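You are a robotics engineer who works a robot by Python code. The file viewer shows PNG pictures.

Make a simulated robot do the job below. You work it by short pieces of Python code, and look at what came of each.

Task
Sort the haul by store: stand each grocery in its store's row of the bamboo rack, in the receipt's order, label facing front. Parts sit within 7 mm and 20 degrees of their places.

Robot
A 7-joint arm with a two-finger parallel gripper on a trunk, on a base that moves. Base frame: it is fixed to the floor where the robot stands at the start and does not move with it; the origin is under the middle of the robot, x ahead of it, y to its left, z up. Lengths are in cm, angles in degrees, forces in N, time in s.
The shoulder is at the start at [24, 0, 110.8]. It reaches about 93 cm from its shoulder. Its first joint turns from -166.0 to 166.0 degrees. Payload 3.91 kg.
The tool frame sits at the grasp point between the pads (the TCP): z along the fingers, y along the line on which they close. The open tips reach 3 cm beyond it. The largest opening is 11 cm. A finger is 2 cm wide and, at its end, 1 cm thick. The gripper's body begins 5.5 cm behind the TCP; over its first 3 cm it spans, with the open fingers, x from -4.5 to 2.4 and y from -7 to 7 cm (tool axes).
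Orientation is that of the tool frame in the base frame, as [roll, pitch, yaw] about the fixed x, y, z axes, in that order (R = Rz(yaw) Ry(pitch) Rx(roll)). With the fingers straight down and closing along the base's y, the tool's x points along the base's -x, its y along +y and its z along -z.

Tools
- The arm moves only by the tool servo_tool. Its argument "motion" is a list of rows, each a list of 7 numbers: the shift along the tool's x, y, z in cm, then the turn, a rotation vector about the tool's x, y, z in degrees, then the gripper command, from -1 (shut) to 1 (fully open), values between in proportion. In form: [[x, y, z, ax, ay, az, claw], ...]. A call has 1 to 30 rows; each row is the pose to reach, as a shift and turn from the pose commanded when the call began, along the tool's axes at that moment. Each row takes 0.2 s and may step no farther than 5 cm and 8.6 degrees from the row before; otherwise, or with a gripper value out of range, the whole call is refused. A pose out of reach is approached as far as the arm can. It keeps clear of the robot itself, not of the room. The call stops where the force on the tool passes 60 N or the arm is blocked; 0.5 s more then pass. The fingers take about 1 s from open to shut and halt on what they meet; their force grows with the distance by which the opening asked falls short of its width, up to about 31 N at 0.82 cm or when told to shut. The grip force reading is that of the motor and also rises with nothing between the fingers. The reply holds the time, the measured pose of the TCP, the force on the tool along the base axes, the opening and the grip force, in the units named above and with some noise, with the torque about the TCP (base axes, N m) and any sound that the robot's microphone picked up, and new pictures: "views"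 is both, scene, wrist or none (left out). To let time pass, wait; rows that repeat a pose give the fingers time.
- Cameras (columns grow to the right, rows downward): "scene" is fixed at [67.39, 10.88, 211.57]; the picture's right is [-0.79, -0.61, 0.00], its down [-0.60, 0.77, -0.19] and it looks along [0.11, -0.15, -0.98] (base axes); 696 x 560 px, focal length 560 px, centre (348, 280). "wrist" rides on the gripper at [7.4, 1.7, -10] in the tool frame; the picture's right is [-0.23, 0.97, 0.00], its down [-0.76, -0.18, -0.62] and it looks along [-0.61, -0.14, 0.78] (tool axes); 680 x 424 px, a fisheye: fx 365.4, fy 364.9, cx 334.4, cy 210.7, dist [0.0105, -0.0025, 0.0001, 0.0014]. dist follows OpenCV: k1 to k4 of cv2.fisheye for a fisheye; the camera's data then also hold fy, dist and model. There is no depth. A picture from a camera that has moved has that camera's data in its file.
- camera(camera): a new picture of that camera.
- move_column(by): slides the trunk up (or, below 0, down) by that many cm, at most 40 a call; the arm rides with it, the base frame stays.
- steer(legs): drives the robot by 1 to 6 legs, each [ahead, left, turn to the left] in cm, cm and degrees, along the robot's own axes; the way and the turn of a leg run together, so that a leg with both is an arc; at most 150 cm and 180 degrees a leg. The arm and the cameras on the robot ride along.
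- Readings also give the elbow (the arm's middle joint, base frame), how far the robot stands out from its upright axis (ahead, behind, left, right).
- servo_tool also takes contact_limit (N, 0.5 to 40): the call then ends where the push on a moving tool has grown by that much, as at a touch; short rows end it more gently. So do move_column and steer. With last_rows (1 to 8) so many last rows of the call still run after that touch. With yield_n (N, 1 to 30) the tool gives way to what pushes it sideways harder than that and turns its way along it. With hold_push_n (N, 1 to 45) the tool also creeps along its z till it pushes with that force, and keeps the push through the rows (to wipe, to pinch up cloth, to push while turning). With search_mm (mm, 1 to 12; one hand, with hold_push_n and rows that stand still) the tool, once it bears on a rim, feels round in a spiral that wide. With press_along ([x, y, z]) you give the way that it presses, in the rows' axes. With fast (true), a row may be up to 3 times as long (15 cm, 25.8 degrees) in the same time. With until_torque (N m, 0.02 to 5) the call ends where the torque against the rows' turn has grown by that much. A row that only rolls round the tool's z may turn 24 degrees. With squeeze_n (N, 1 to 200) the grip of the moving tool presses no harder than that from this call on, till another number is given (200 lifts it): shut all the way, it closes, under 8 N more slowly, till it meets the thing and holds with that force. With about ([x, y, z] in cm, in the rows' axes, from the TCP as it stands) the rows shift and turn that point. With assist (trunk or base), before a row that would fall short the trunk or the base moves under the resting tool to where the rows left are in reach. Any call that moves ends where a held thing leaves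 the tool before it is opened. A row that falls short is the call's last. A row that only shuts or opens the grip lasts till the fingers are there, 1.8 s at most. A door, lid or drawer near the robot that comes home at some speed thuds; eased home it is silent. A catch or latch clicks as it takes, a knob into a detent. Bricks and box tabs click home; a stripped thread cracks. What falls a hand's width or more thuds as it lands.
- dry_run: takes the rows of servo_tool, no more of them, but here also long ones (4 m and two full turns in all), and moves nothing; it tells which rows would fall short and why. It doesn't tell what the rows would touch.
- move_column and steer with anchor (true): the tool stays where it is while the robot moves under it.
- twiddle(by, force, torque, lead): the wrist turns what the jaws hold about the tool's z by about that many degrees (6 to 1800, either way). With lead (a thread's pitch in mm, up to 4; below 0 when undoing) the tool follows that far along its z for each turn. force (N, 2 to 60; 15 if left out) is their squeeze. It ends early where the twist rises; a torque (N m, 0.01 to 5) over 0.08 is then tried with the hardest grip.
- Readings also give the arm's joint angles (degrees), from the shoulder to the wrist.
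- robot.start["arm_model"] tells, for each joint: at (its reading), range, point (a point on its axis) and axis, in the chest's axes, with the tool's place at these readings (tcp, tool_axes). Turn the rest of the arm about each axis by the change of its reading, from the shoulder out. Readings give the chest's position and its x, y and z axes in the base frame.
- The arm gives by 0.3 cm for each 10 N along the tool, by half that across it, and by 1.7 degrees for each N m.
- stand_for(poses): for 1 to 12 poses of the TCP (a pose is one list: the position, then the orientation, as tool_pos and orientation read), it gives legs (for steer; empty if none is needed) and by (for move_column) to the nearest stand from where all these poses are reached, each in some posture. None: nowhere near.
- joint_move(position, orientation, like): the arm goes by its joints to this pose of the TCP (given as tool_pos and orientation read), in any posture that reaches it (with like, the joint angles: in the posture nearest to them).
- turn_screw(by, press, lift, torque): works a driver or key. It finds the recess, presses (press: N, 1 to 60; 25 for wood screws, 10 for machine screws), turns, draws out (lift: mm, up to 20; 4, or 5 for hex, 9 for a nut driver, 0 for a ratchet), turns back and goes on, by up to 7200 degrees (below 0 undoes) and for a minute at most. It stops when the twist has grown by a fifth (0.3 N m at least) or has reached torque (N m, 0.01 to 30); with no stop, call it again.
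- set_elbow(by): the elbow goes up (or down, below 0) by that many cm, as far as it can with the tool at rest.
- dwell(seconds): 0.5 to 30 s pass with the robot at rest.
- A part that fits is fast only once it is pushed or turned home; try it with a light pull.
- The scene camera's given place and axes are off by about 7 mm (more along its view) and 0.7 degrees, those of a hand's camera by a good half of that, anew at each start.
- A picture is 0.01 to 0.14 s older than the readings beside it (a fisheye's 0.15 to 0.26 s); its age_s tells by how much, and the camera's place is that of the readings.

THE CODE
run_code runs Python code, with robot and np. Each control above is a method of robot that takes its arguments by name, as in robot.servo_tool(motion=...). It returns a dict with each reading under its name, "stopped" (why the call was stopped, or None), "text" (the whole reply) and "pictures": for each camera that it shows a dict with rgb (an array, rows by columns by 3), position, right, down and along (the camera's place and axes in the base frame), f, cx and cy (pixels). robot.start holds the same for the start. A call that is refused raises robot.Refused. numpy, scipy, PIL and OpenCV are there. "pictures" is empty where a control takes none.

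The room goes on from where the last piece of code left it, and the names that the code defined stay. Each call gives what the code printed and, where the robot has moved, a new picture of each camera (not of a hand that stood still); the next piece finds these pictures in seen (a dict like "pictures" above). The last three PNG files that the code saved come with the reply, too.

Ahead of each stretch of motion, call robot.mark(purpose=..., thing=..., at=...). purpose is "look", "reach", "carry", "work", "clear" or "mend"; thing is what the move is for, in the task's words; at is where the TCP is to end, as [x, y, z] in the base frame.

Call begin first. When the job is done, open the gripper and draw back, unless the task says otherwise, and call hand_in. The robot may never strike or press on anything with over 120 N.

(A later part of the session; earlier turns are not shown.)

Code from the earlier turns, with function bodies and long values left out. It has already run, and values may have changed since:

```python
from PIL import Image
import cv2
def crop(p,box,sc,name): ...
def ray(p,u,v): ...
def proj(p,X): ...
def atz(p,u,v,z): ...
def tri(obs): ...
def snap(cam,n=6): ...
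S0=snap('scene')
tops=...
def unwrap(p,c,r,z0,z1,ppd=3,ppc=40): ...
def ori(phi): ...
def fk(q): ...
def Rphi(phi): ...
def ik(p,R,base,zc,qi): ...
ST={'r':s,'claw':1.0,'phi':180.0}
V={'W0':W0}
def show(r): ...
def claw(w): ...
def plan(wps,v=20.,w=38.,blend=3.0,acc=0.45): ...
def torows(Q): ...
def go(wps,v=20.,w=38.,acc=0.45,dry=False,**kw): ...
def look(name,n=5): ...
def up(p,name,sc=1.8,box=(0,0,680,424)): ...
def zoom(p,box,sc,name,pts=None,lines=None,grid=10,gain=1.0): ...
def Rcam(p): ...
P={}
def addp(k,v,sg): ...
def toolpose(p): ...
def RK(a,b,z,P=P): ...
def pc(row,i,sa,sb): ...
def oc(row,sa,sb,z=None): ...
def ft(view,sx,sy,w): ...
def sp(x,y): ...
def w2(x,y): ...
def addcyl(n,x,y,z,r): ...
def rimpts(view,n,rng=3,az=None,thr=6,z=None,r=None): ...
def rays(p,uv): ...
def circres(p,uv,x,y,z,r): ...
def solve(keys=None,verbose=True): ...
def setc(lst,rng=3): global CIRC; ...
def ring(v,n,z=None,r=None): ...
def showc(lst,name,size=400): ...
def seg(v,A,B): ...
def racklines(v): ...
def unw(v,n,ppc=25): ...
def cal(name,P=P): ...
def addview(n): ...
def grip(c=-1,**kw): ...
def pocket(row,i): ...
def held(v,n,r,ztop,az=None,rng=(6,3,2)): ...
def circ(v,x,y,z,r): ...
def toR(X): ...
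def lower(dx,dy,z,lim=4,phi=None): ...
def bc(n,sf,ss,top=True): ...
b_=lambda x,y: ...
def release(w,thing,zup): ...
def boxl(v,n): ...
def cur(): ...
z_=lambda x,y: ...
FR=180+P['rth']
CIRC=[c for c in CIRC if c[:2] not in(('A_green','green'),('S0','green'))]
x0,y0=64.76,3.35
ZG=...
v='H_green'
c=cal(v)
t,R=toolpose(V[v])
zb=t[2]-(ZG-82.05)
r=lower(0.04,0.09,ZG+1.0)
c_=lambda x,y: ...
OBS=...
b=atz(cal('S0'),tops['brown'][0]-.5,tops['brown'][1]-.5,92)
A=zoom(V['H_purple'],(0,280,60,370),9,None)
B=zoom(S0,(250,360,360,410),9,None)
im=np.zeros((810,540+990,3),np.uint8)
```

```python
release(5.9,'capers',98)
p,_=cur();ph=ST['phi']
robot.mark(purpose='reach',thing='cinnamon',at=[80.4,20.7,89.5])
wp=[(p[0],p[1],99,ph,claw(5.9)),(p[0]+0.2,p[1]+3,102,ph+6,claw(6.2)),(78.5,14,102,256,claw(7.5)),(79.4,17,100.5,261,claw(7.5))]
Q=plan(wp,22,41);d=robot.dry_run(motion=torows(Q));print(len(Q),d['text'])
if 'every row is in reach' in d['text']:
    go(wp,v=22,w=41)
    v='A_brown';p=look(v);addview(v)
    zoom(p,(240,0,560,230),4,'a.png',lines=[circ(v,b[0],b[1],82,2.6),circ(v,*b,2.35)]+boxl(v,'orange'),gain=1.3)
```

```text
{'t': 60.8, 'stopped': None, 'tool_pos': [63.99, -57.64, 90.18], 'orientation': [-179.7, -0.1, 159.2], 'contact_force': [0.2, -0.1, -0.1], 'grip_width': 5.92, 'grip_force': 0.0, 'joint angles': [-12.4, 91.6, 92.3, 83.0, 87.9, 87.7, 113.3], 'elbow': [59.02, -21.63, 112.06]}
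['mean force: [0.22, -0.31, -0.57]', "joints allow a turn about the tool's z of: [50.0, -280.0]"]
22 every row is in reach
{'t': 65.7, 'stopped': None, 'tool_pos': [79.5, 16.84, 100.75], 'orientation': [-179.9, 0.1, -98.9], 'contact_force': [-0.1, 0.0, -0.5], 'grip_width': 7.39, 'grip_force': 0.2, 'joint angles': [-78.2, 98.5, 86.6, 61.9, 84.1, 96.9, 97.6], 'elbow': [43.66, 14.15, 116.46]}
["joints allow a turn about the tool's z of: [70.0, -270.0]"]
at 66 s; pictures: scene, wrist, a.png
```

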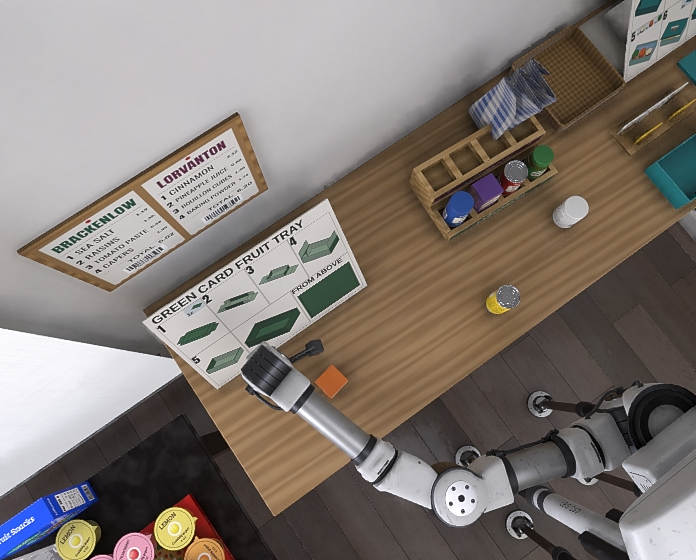

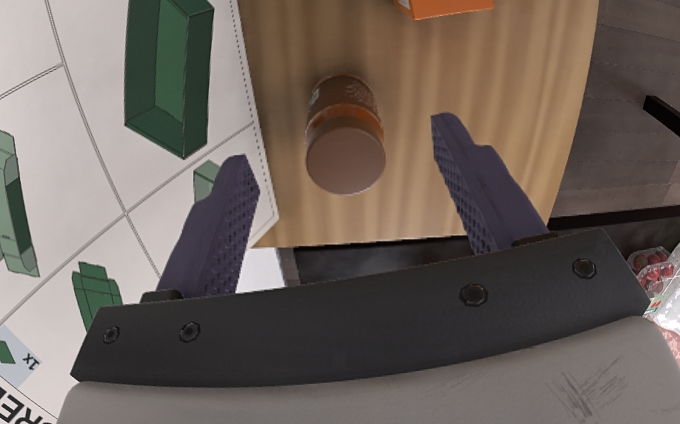

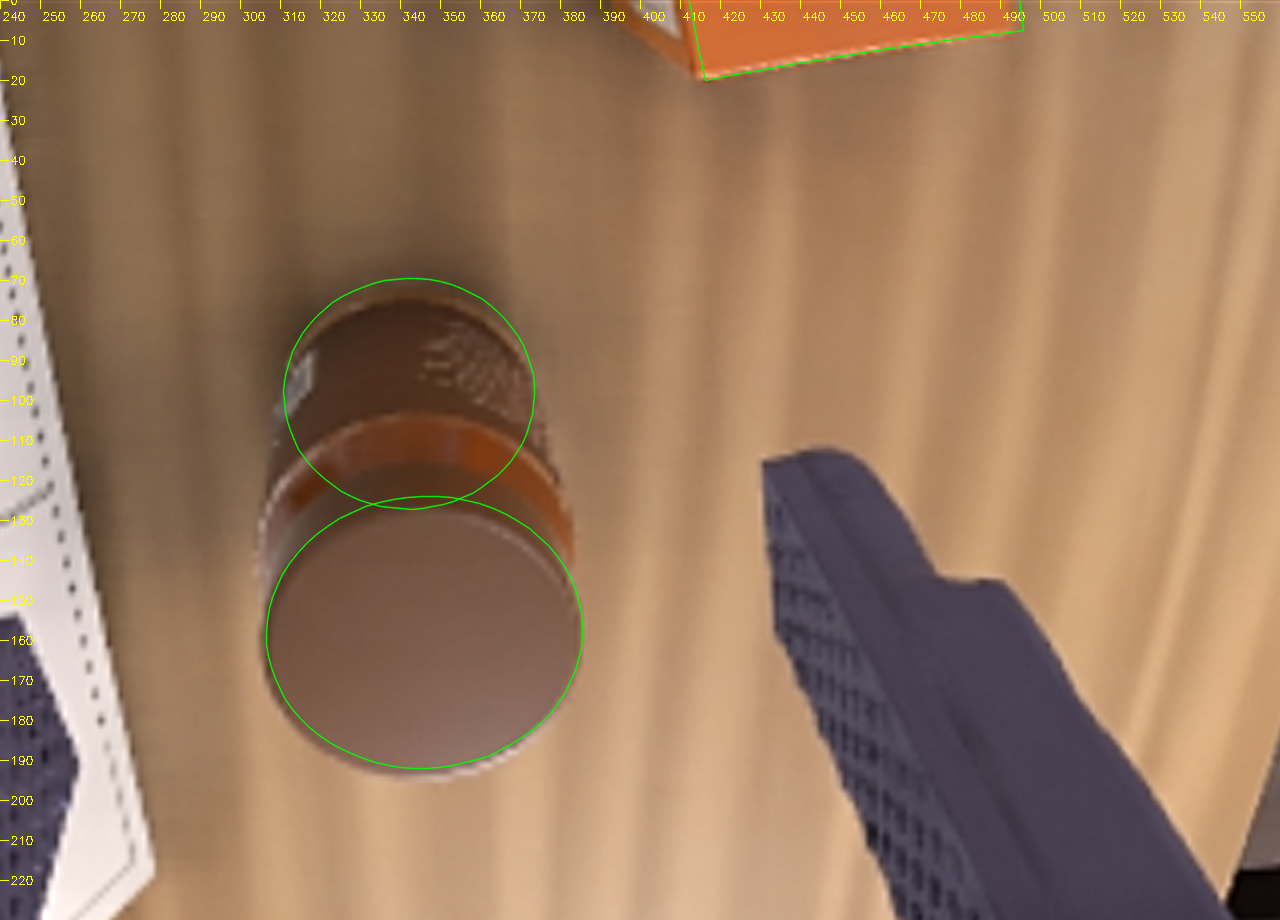

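```python
for g in(4,2):
    setc([('A_brown','brown','top',np.arange(-10,170,10)),('S0','brown','top',np.arange(-50,120,10))],g)
    CIRC.append(('A_brown','brown','top',np.array([(346,126.5),(370,134),(322,134.5)])))
    solve([k for k in P if k.startswith(('brown','A_brown'))],verbose=False)
print({k:round(P[k],2) for k in P if k.startswith('brown')})
bb=(P['brownx'],P['browny'])
Image.fromarray(np.vstack([unwrap(cal(v),bb,2.6,81.5,93,ppc=22) for v in('A_green','A_brown')])).save('b.png')
v='A_brown';zoom(V[v],(290,50,410,210),5,'a.png',lines=[circ(v,*bb,82,2.6),circ(v,*bb,89,2.6),ring(v,'brown')],gain=1.3)
def face(v,n,sf):
    A=bc(n,sf,-sf)(P);B=bc(n,sf,sf)(P);C=bc(n,sf,-sf,0)(P)
    u,w=np.meshgrid(np.linspace(-.1,1.1,260),np.linspace(-.05,1.05,380));X=A+u[...,None]*(B-A)+w[...,None]*(C-A)
    uv=proj(cal(v),X.reshape(-1,3)).reshape(380,260,2).astype(np.float32)
    return np.clip(cv2.remap(np.array(V[v]['rgb'],np.float32)*1.3,uv[...,0],uv[...,1],cv2.INTER_CUBIC),0,255).astype(np.uint8)
Image.fromarray(np.hstack([face('A_brown','orange',1),face('H_purple','orange',1),face('A_purple','purple',-1),face('S0','purple',1)])).save('c.png')
S2=snap('scene',3);V['S2']=S2
print('cam end',atz(cal('S2'),323,346,112)-cur()[0])
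```

```text
{'brownx': 80.53, 'browny': 20.68, 'brownz': 92.2, 'brownr': 2.33}
cam end [-4.27 -8.86 11.23]
at 66 s; pictures: b.png, a.png, c.png
```

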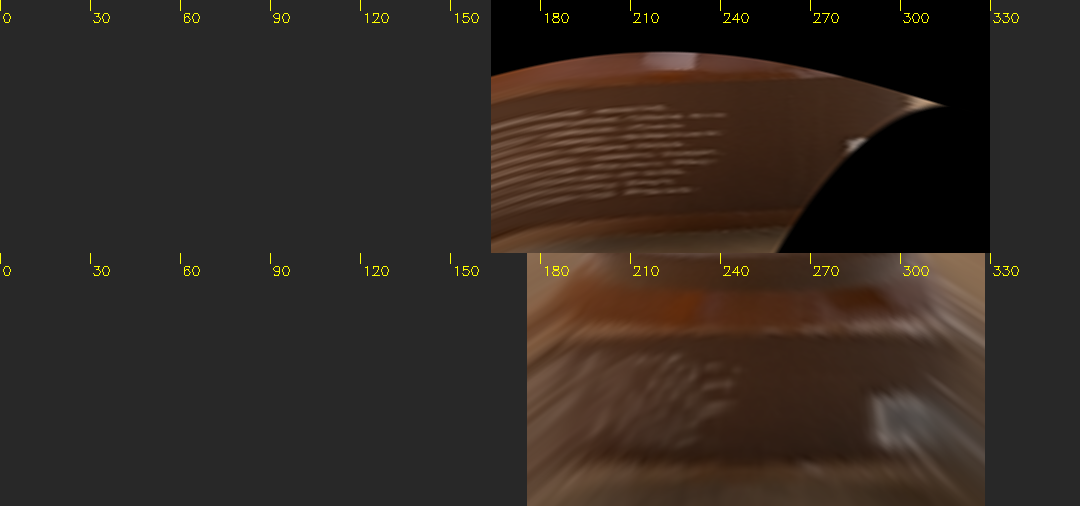

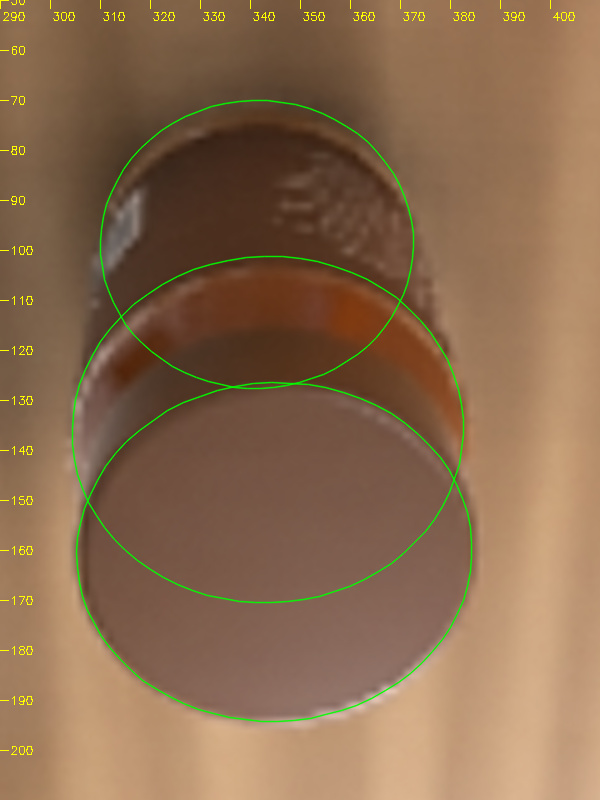

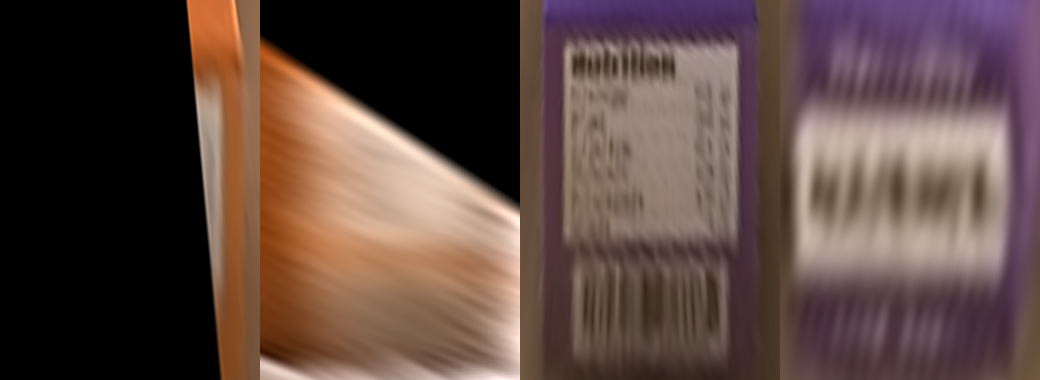

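```python
x0,y0=P['brownx'],P['browny']+0.03
robot.mark(purpose='reach',thing='cinnamon',at=[x0,y0,89.4])
go([(x0,y0,98,269,claw(7.5)),(x0,y0,96,270,claw(7.5)),(x0,y0,89.4,270,claw(7.1))],v=12)
r=grip(-1,squeeze_n=20)
if 4.8<r['grip_width']<5.7:
    ZG=cur()[0][2];look('G_brown',3)
    x,y=pocket(1,1)
    robot.mark(purpose='carry',thing='cinnamon',at=[x,y,ZG+7.7])
    wp=[(x0,y0,99,270,-1),(x0-1.5,y0-4,105,276,-1),(76,-10,106,308,-1),(x-0.1,y+0.6,106,FR+178,-1),(x,y,104,FR+180,-1),(x,y,ZG+10.9,FR+180,-1)]
    Q=plan(wp,20,41);d=robot.dry_run(motion=torows(Q));print(len(Q),d['text'])
    go(wp,v=20,w=41)
    v='H_brown';p=look(v);t,R=toolpose(p);zb=t[2]-(ZG-82.05);print(toR(t),toR(pocket(1,1)))
    zoom(p,(0,0,680,424),1.9,'a.png',lines=racklines(v)+[circ(v,t[0],t[1],zb,2.58),circ(v,t[0],t[1],zb+10.15,2.33)],gain=1.2,grid=20)
    zoom(p,(230,10,450,290),4,'b.png',lines=racklines(v)+[circ(v,t[0],t[1],zb,2.58),circ(v,t[0],t[1],zb+10.15,2.33)],gain=1.4)
    Image.fromarray(unwrap(cal(v),t,2.58,zb,zb+8)).save('c.png')
```

```text
{'t': 67.8, 'stopped': None, 'tool_pos': [80.55, 20.61, 89.38], 'orientation': [179.6, 0.1, -90.2], 'contact_force': [0.1, -0.3, -0.3], 'grip_width': 7.1, 'grip_force': 0.1, 'joint angles': [-75.7, 90.1, 92.2, 53.2, 88.8, 88.7, 95.7], 'elbow': [45.23, 13.78, 110.92]}
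["joints allow a turn about the tool's z of: [70.0, -260.0]"]
{'t': 69.2, 'stopped': None, 'tool_pos': [80.54, 20.62, 89.38], 'orientation': [179.6, 0.2, -90.2], 'contact_force': [-1.1, 0.1, 0.9], 'grip_width': 5.13, 'grip_force': 19.2, 'joint angles': [-75.8, 90.1, 92.2, 53.3, 88.8, 88.7, 95.7], 'elbow': [44.95, 13.62, 110.68]}
['mean force: [-0.03, -0.06, -0.01]', "joints allow a turn about the tool's z of: [70.0, -260.0]"]
22 every row is in reach
{'t': 74.0, 'stopped': None, 'tool_pos': [80.26, -39.27, 100.34], 'orientation': [-179.9, -0.1, -21.0], 'contact_force': [0.1, -0.1, -1.8], 'grip_width': 5.13, 'grip_force': 18.3, 'joint angles': [-30.4, 104.8, 94.6, 71.9, 74.6, 90.3, -37.0], 'elbow': [58.35, -10.53, 119.86]}
["joints allow a turn about the tool's z of: [210.0, -140.0]"]
[-11.47   8.55] [-11.37   8.57]
at 74 s; pictures: scene, wrist, a.png, b.png, c.png
```

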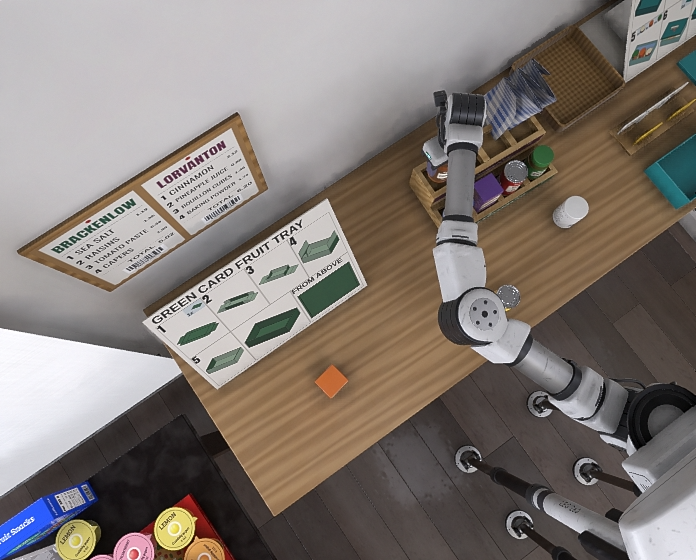

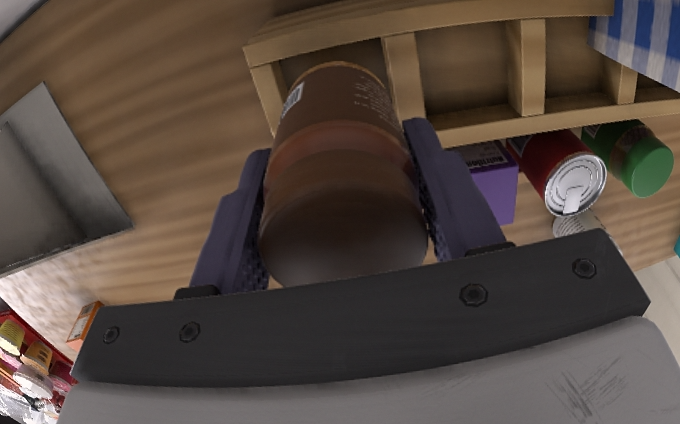

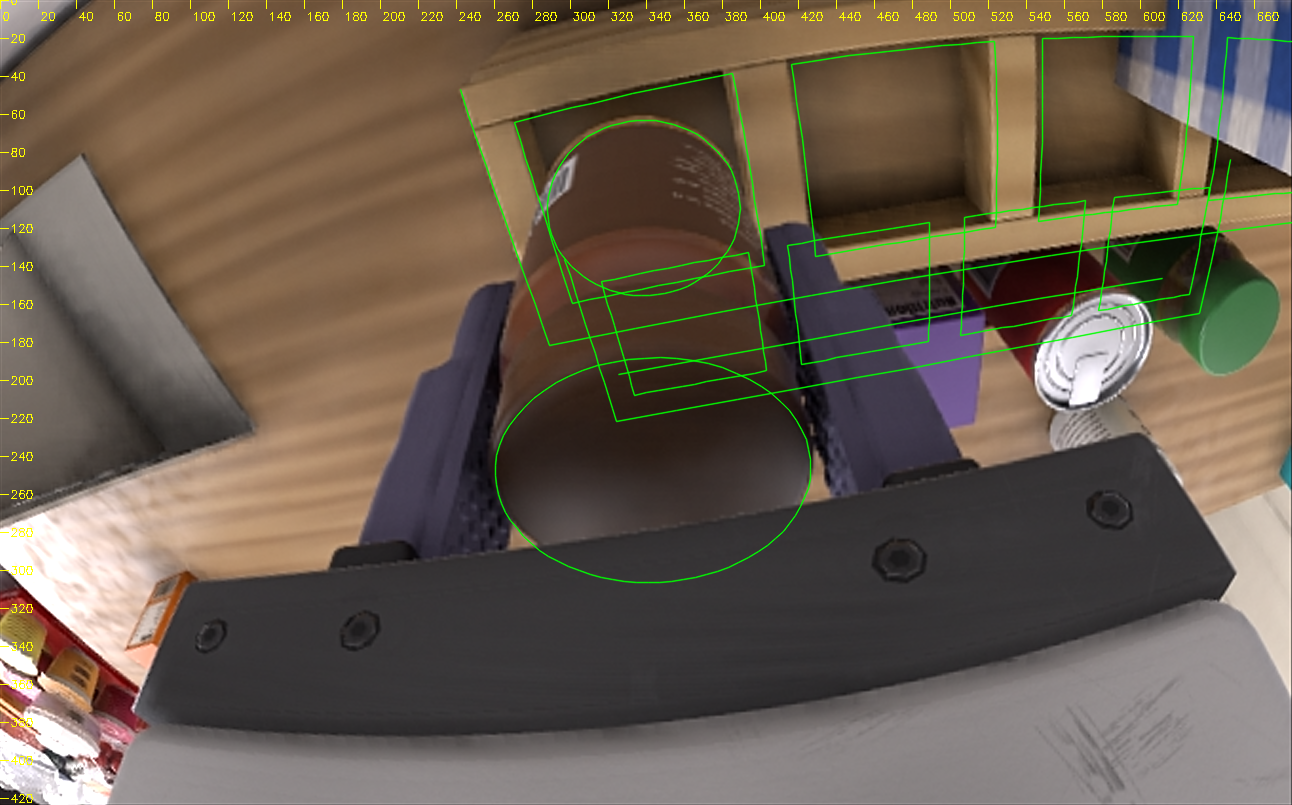

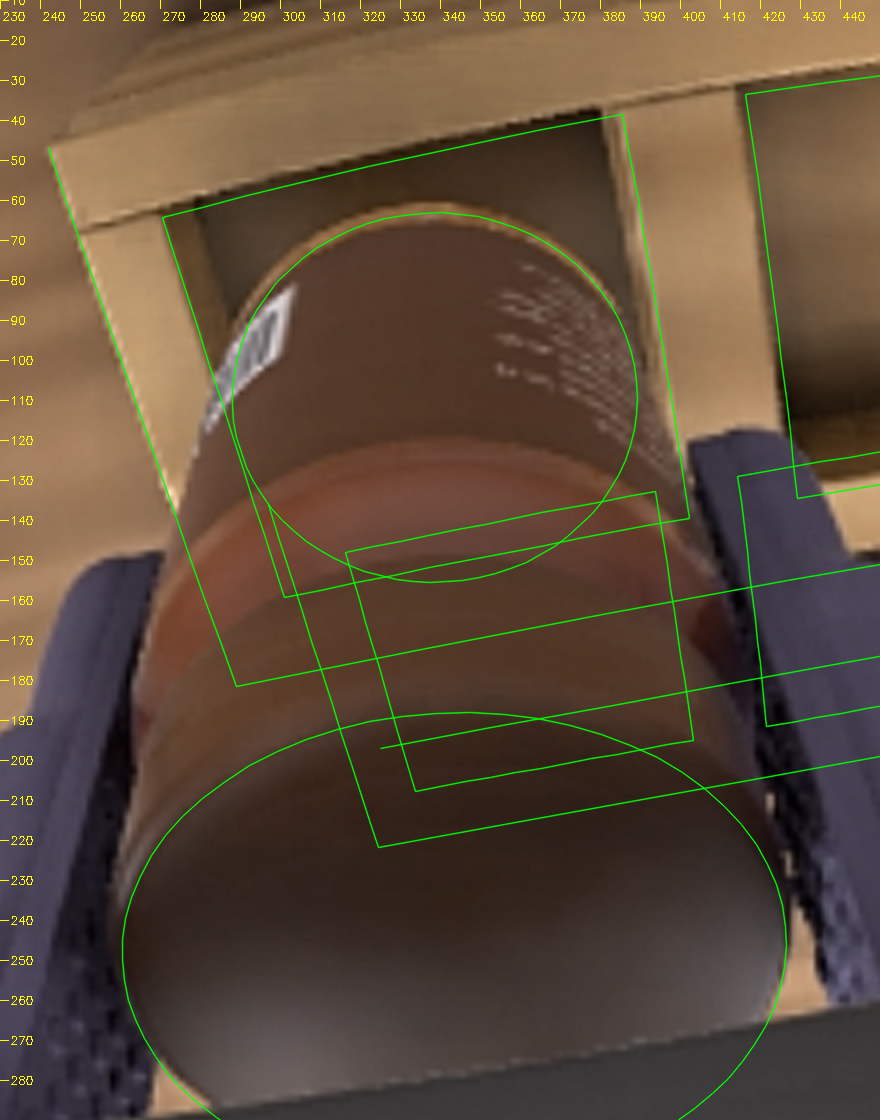

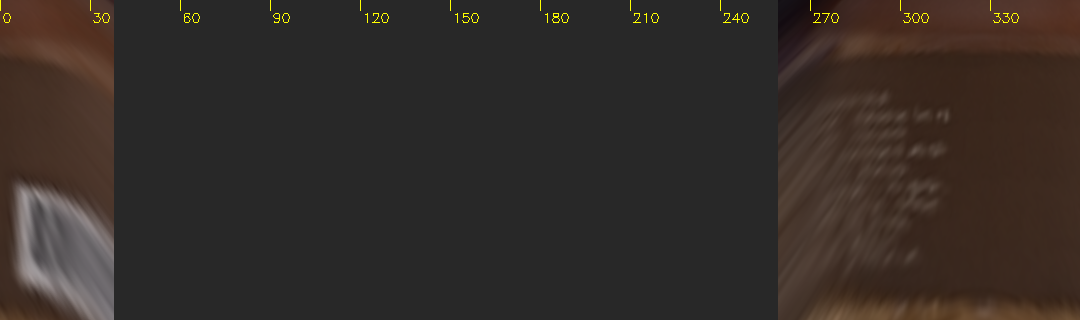

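```python
r=lower(-0.02,-0.07,ZG+7.0,phi=ST['phi']-2)
look('L_brown')
P.update(yellowx=51.78,yellowy=-25.91,yellowz=91.62)
for g in(3,2):
    setc([('S2','yellow','top',None),('W1','yellow','top',None)],g);solve([k for k in P if k.startswith('yellow')],verbose=False)
print({k:round(P[k],2) for k in P if k.startswith('yellow')})
Image.fromarray(np.vstack([unw(v,'yellow') for v in('A_red','A_green','S2')])).save('b.png')
zoom(V['H_brown'],(50,290,120,360),8,'a.png')
zoom(V['L_brown'],(480,0,680,200),5,'c.png',gain=1.3)
```

```text
{'t': 76.3, 'stopped': "stopped in row 9: the force on the tool changed by as much as was asked; the commanded pose now lies on the row's line, as far along as the tool got", 'tool_pos': [80.2, -39.42, 97.01], 'orientation': [-179.9, -0.1, -22.6], 'contact_force': [0.3, 0.6, -1.1], 'grip_width': 5.13, 'grip_force': 18.1, 'joint angles': [-30.6, 102.3, 96.3, 73.2, 76.5, 87.6, -36.1], 'elbow': [58.36, -10.23, 118.08]}
["joints allow a turn about the tool's z of: [210.0, -140.0]", "stopped in row 9: the force on the tool changed by as much as was asked; the commanded pose now lies on the row's line, as far along as the tool got"]
{'yellowx': 51.68, 'yellowy': -25.9, 'yellowz': 91.8, 'yellowr': 2.56}
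at 76 s; pictures: scene, wrist, b.png, a.png, c.png
```

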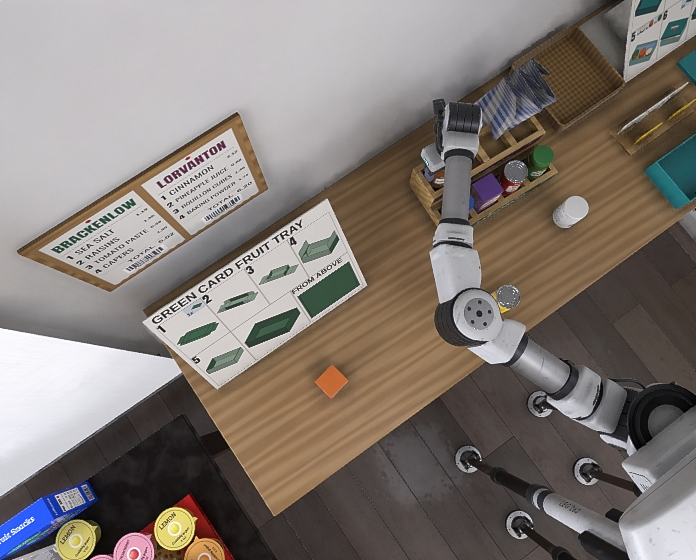

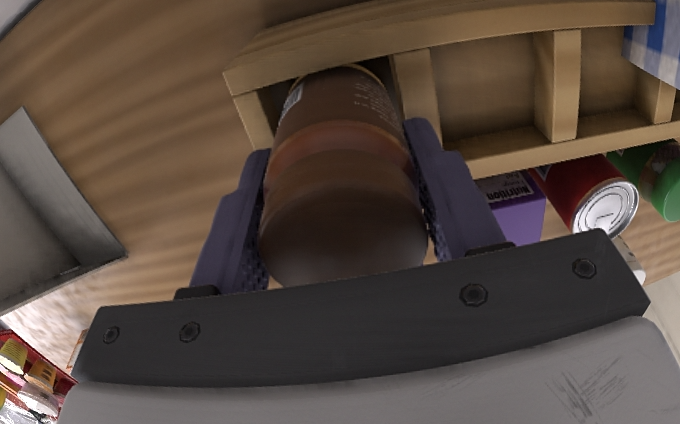

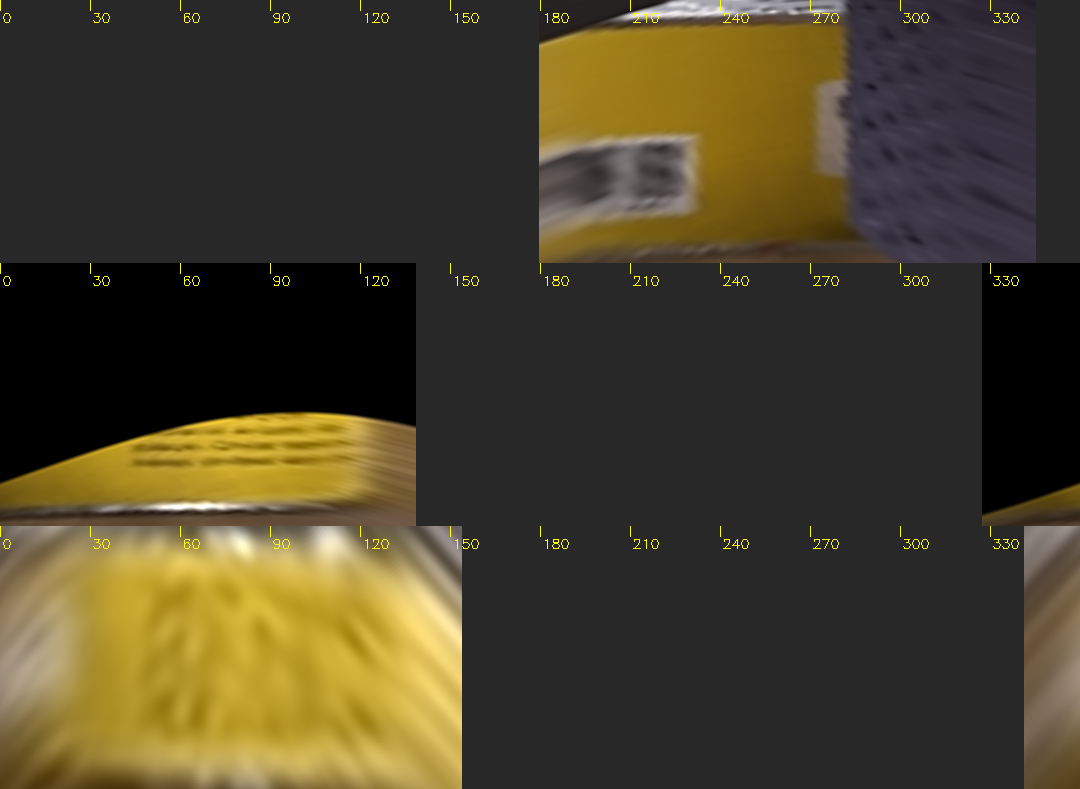

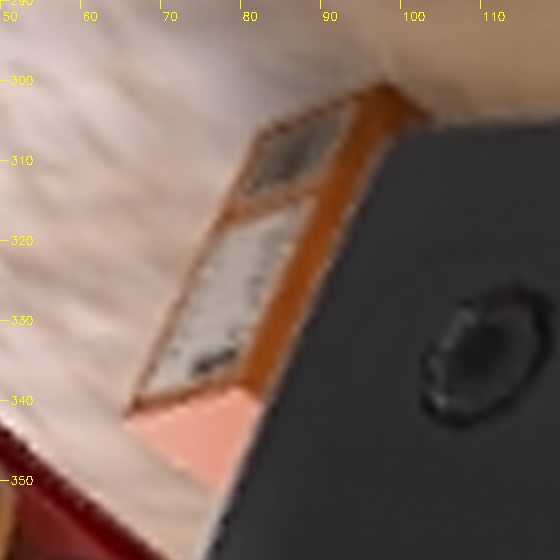

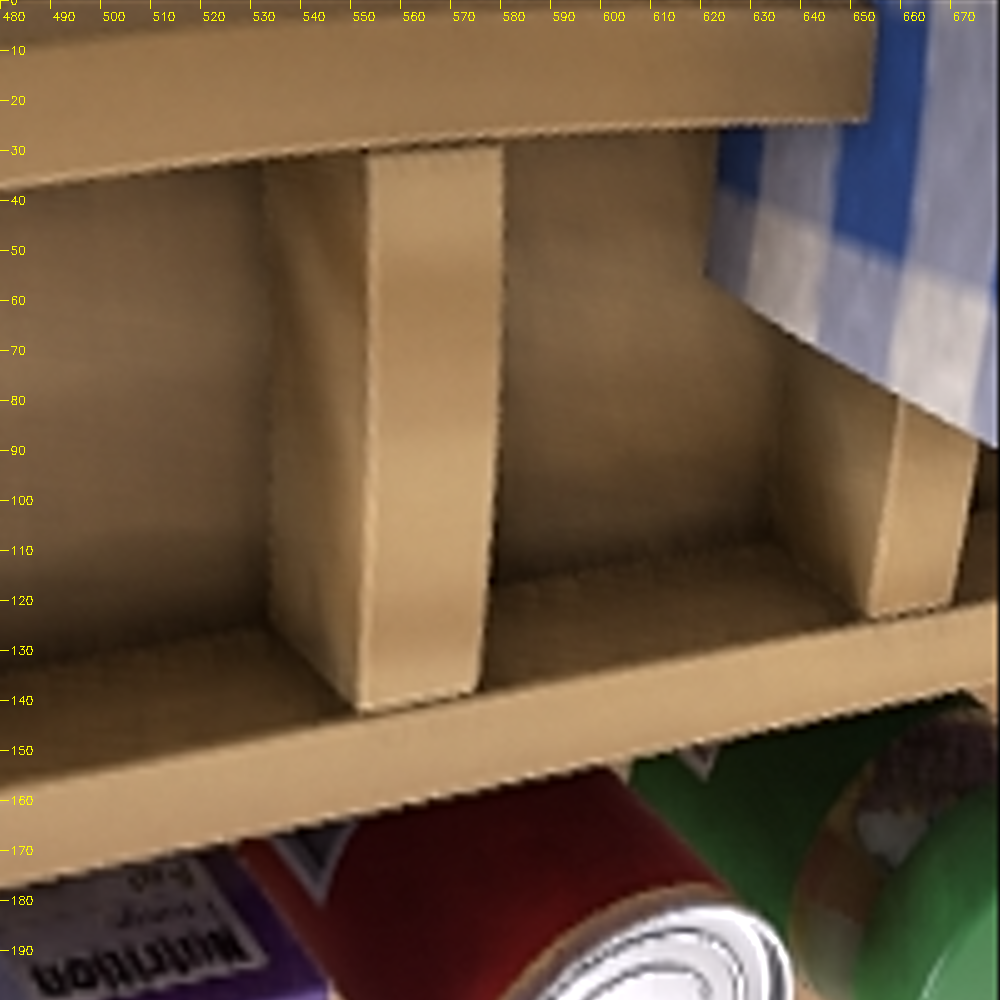

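```python
release(6.1,'cinnamon',105)
p,_=cur();ph=ST['phi'];x0,y0=P['yellowx'],P['yellowy']
robot.mark(purpose='reach',thing='pineapple juice',at=[x0,y0,91])
wp=[(p[0],p[1],106.5,ph,claw(6.1)),(p[0]-4,p[1]+1.8,107,ph-1,claw(6.5)),(x0+1.5,y0-0.7,101,329,claw(8)),(x0,y0,97.5,328,claw(8))]
Q=plan(wp+[(x0,y0,91,328,0)],20,41);d=robot.dry_run(motion=torows(Q));print(len(Q),d['text'])
if 'every row is in reach' in d['text']:
    go(wp)
    v='A_yellow';p=look(v);addview(v)
    for g in(5,3,2):
        setc([(v,'yellow','top',None)],g);solve([k for k in P if k.startswith(('yellow',v))],verbose=False)
    print({k:round(P[k],2) for k in P if k.startswith(('yellow',v))})
    zoom(p,(270,20,420,190),5,'a.png',lines=[ring(v,'yellow'),ring(v,'yellow',82)]);Image.fromarray(unw(v,'yellow')).save('b.png')
```

```text
{'t': 77.1, 'stopped': None, 'tool_pos': [79.96, -39.26, 97.04], 'orientation': [-179.9, -0.1, -22.5], 'contact_force': [-0.3, 0.4, 0.6], 'grip_width': 6.13, 'grip_force': 0.1, 'joint angles': [-30.7, 102.4, 96.3, 73.6, 76.5, 87.6, -36.4], 'elbow': [58.58, -10.27, 118.07]}
['mean force: [0.21, 0.2, -0.66]', "joints allow a turn about the tool's z of: [210.0, -140.0]"]
15 every row is in reach
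{'t': 80.3, 'stopped': None, 'tool_pos': [51.78, -25.9, 97.21], 'orientation': [179.7, -0.3, -32.1], 'contact_force': [0.0, 0.6, -0.1], 'grip_width': 7.92, 'grip_force': 0.1, 'joint angles': [-69.2, 103.7, 81.1, 140.4, 74.6, 84.6, -56.5], 'elbow': [47.73, 10.33, 120.17]}
["joints allow a turn about the tool's z of: [230.0, -120.0]"]
{'yellowx': 51.71, 'yellowy': -25.91, 'yellowz': 91.74, 'yellowr': 2.53, 'A_yellow_t0': 0.04, 'A_yellow_r0': 0.03, 'A_yellow_t1': -0.0, 'A_yellow_r1': 0.02, 'A_yellow_t2': 0.09, 'A_yellow_r2': -0.01}
at 80 s; pictures: scene, wrist, a.png, b.png
```

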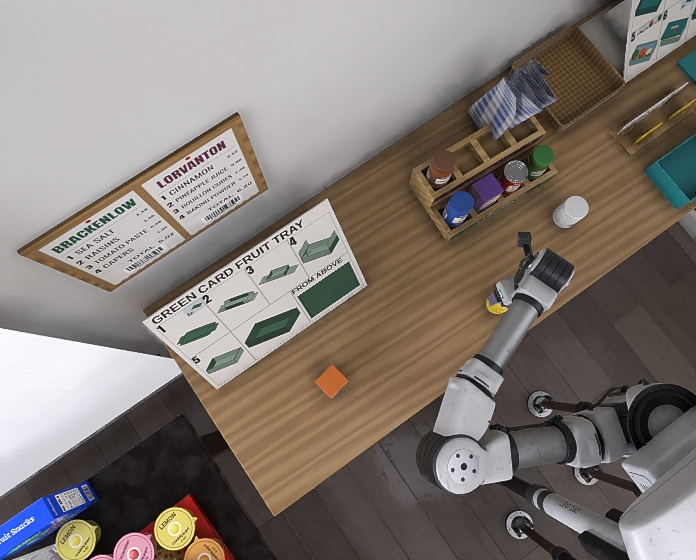

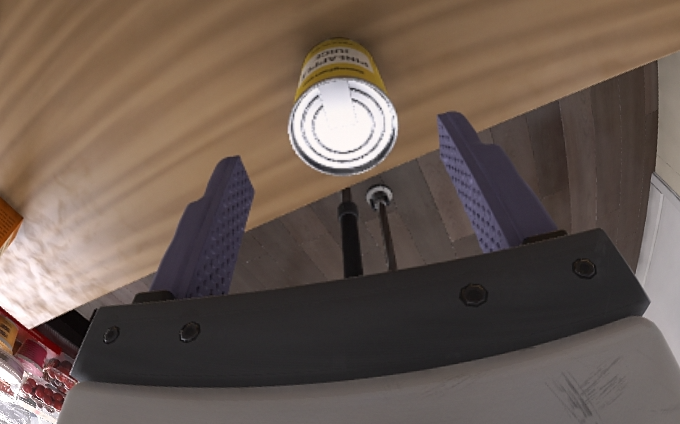

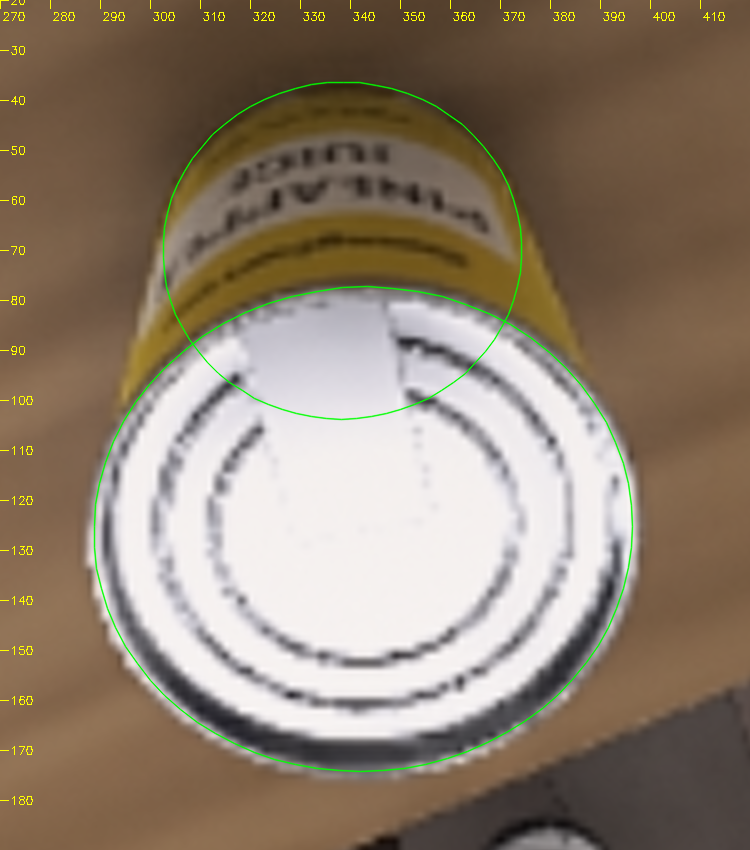

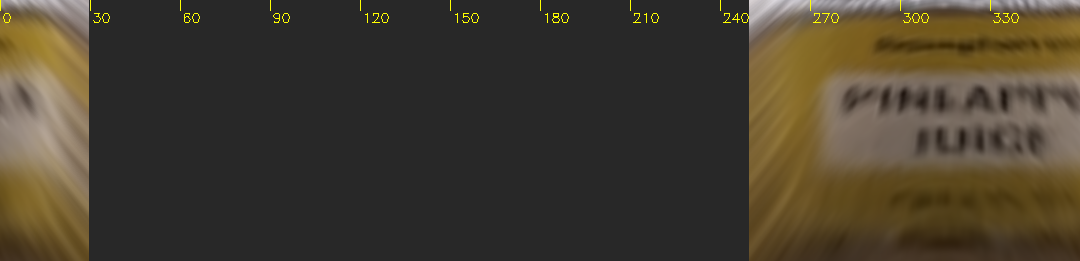

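```python
x0,y0=P['yellowx']-0.03,P['yellowy']
robot.mark(purpose='reach',thing='pineapple juice',at=[x0,y0,91])
go([(x0,y0,91,327,claw(7.1))],v=12)
r=grip(-1,squeeze_n=20)
if 4.7<r['grip_width']<5.7:
    ZG=cur()[0][2]
    x,y=pocket(1,2)
    robot.mark(purpose='carry',thing='pineapple juice',at=[x,y,ZG+7.7])
    wp=[(x0,y0,96,322,-1),(x0+7,y0-5.5,106.5,280,-1),(x-0.8,y+0.4,107,FR+10,-1),(x,y,105.5,FR+1,-1),(x,y,ZG+10.9,FR,-1)]
    Q=plan(wp,20,41);d=robot.dry_run(motion=torows(Q));print(len(Q),d['text'])
    go(wp,v=20,w=41)
    v='H_yellow';p=look(v);t,R=toolpose(p);zb=t[2]-(ZG-82.05);print(toR(t),toR(pocket(1,2)))
    zoom(p,(230,10,450,290),4,'b.png',lines=racklines(v)+[circ(v,t[0],t[1],zb,2.56),circ(v,t[0],t[1],zb+9.7,2.56)],gain=1.3)
```

```text
{'t': 81.7, 'stopped': None, 'tool_pos': [51.59, -26.03, 91.1], 'orientation': [179.8, 0.3, -32.7], 'contact_force': [0.4, 0.2, 0.7], 'grip_width': 7.13, 'grip_force': 0.1, 'joint angles': [-67.0, 100.1, 91.8, 141.7, 84.8, 81.1, -58.5], 'elbow': [48.8, 9.86, 117.02]}
["joints allow a turn about the tool's z of: [230.0, -110.0]"]
{'t': 82.8, 'stopped': None, 'tool_pos': [51.59, -26.01, 91.09], 'orientation': [179.8, 0.3, -33.2], 'contact_force': [-0.9, 0.3, 0.0], 'grip_width': 5.13, 'grip_force': 12.5, 'joint angles': [-67.0, 100.1, 91.8, 141.7, 84.8, 81.1, -57.9], 'elbow': [48.8, 9.86, 117.02]}
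['mean force: [0.13, 0.16, 0.01]', "joints allow a turn about the tool's z of: [230.0, -110.0]"]
25 every row is in reach
{'t': 88.3, 'stopped': None, 'tool_pos': [77.65, -46.3, 102.06], 'orientation': [-179.9, 0.2, 159.6], 'contact_force': [-0.1, 0.2, -1.8], 'grip_width': 5.1, 'grip_force': 18.2, 'joint angles': [-21.9, 99.0, 84.4, 68.4, 83.7, 98.2, 136.0], 'elbow': [59.33, -15.76, 116.9]}
["joints allow a turn about the tool's z of: [30.0, -310.0]"]
[-3.86  8.66] [-3.79  8.57]
at 88 s; pictures: scene, wrist, b.png
```

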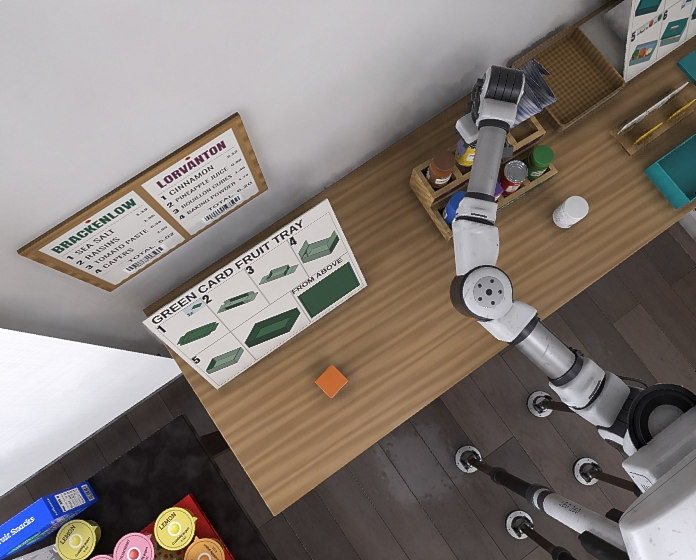

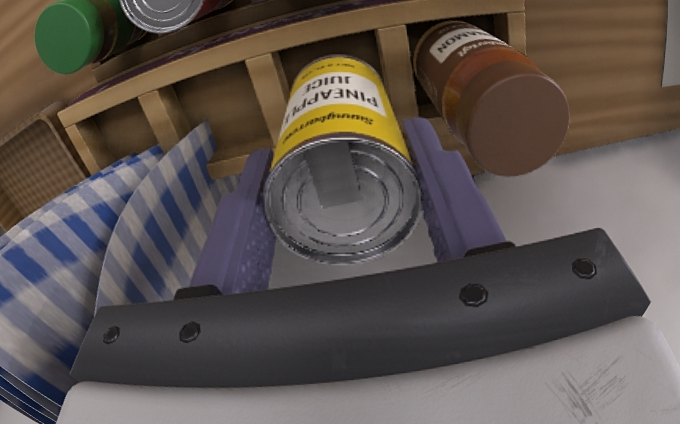

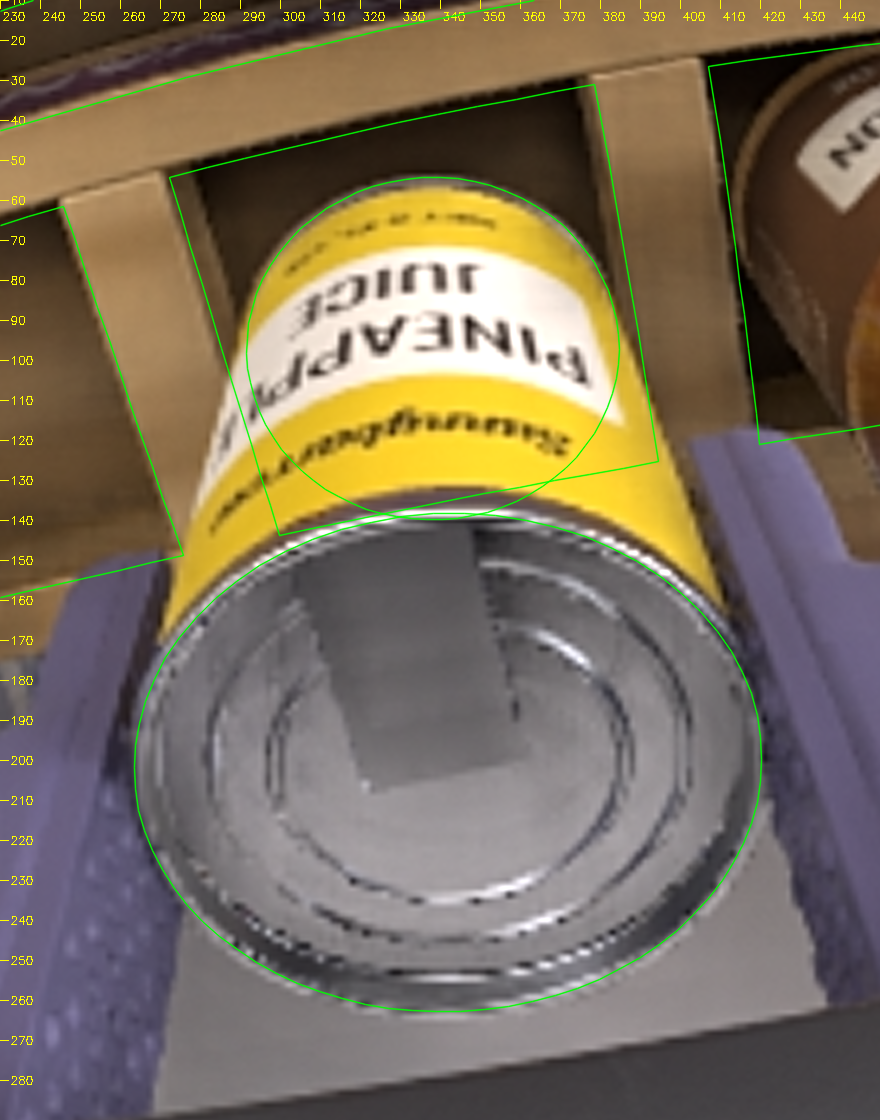

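```python
r=lower(-0.19,-0.05,ZG+7.0)
look('L_yellow')
zoom(V['H_yellow'],(0,90,260,424),3.6,'a.png',gain=1.3)
zoom(V['L_yellow'],(0,90,260,424),3.6,'b.png',gain=1.3)
zoom(S0,(460,50,570,150),10,'c.png',gain=1.3)
```

```text
{'t': 90.8, 'stopped': "stopped in row 10: the force on the tool changed by as much as was asked; the commanded pose now lies on the row's line, as far along as the tool got", 'tool_pos': [77.36, -46.38, 98.8], 'orientation': [179.9, -0.1, 159.0], 'contact_force': [-0.7, -0.1, 0.2], 'grip_width': 5.1, 'grip_force': 18.1, 'joint angles': [-22.5, 96.5, 86.1, 70.3, 85.1, 96.0, 135.6], 'elbow': [59.45, -15.38, 115.31]}
["joints allow a turn about the tool's z of: [30.0, -310.0]", "stopped in row 10: the force on the tool changed by as much as was asked; the commanded pose now lies on the row's line, as far along as the tool got"]
at 91 s; pictures: scene, wrist, a.png, b.png, c.png
```

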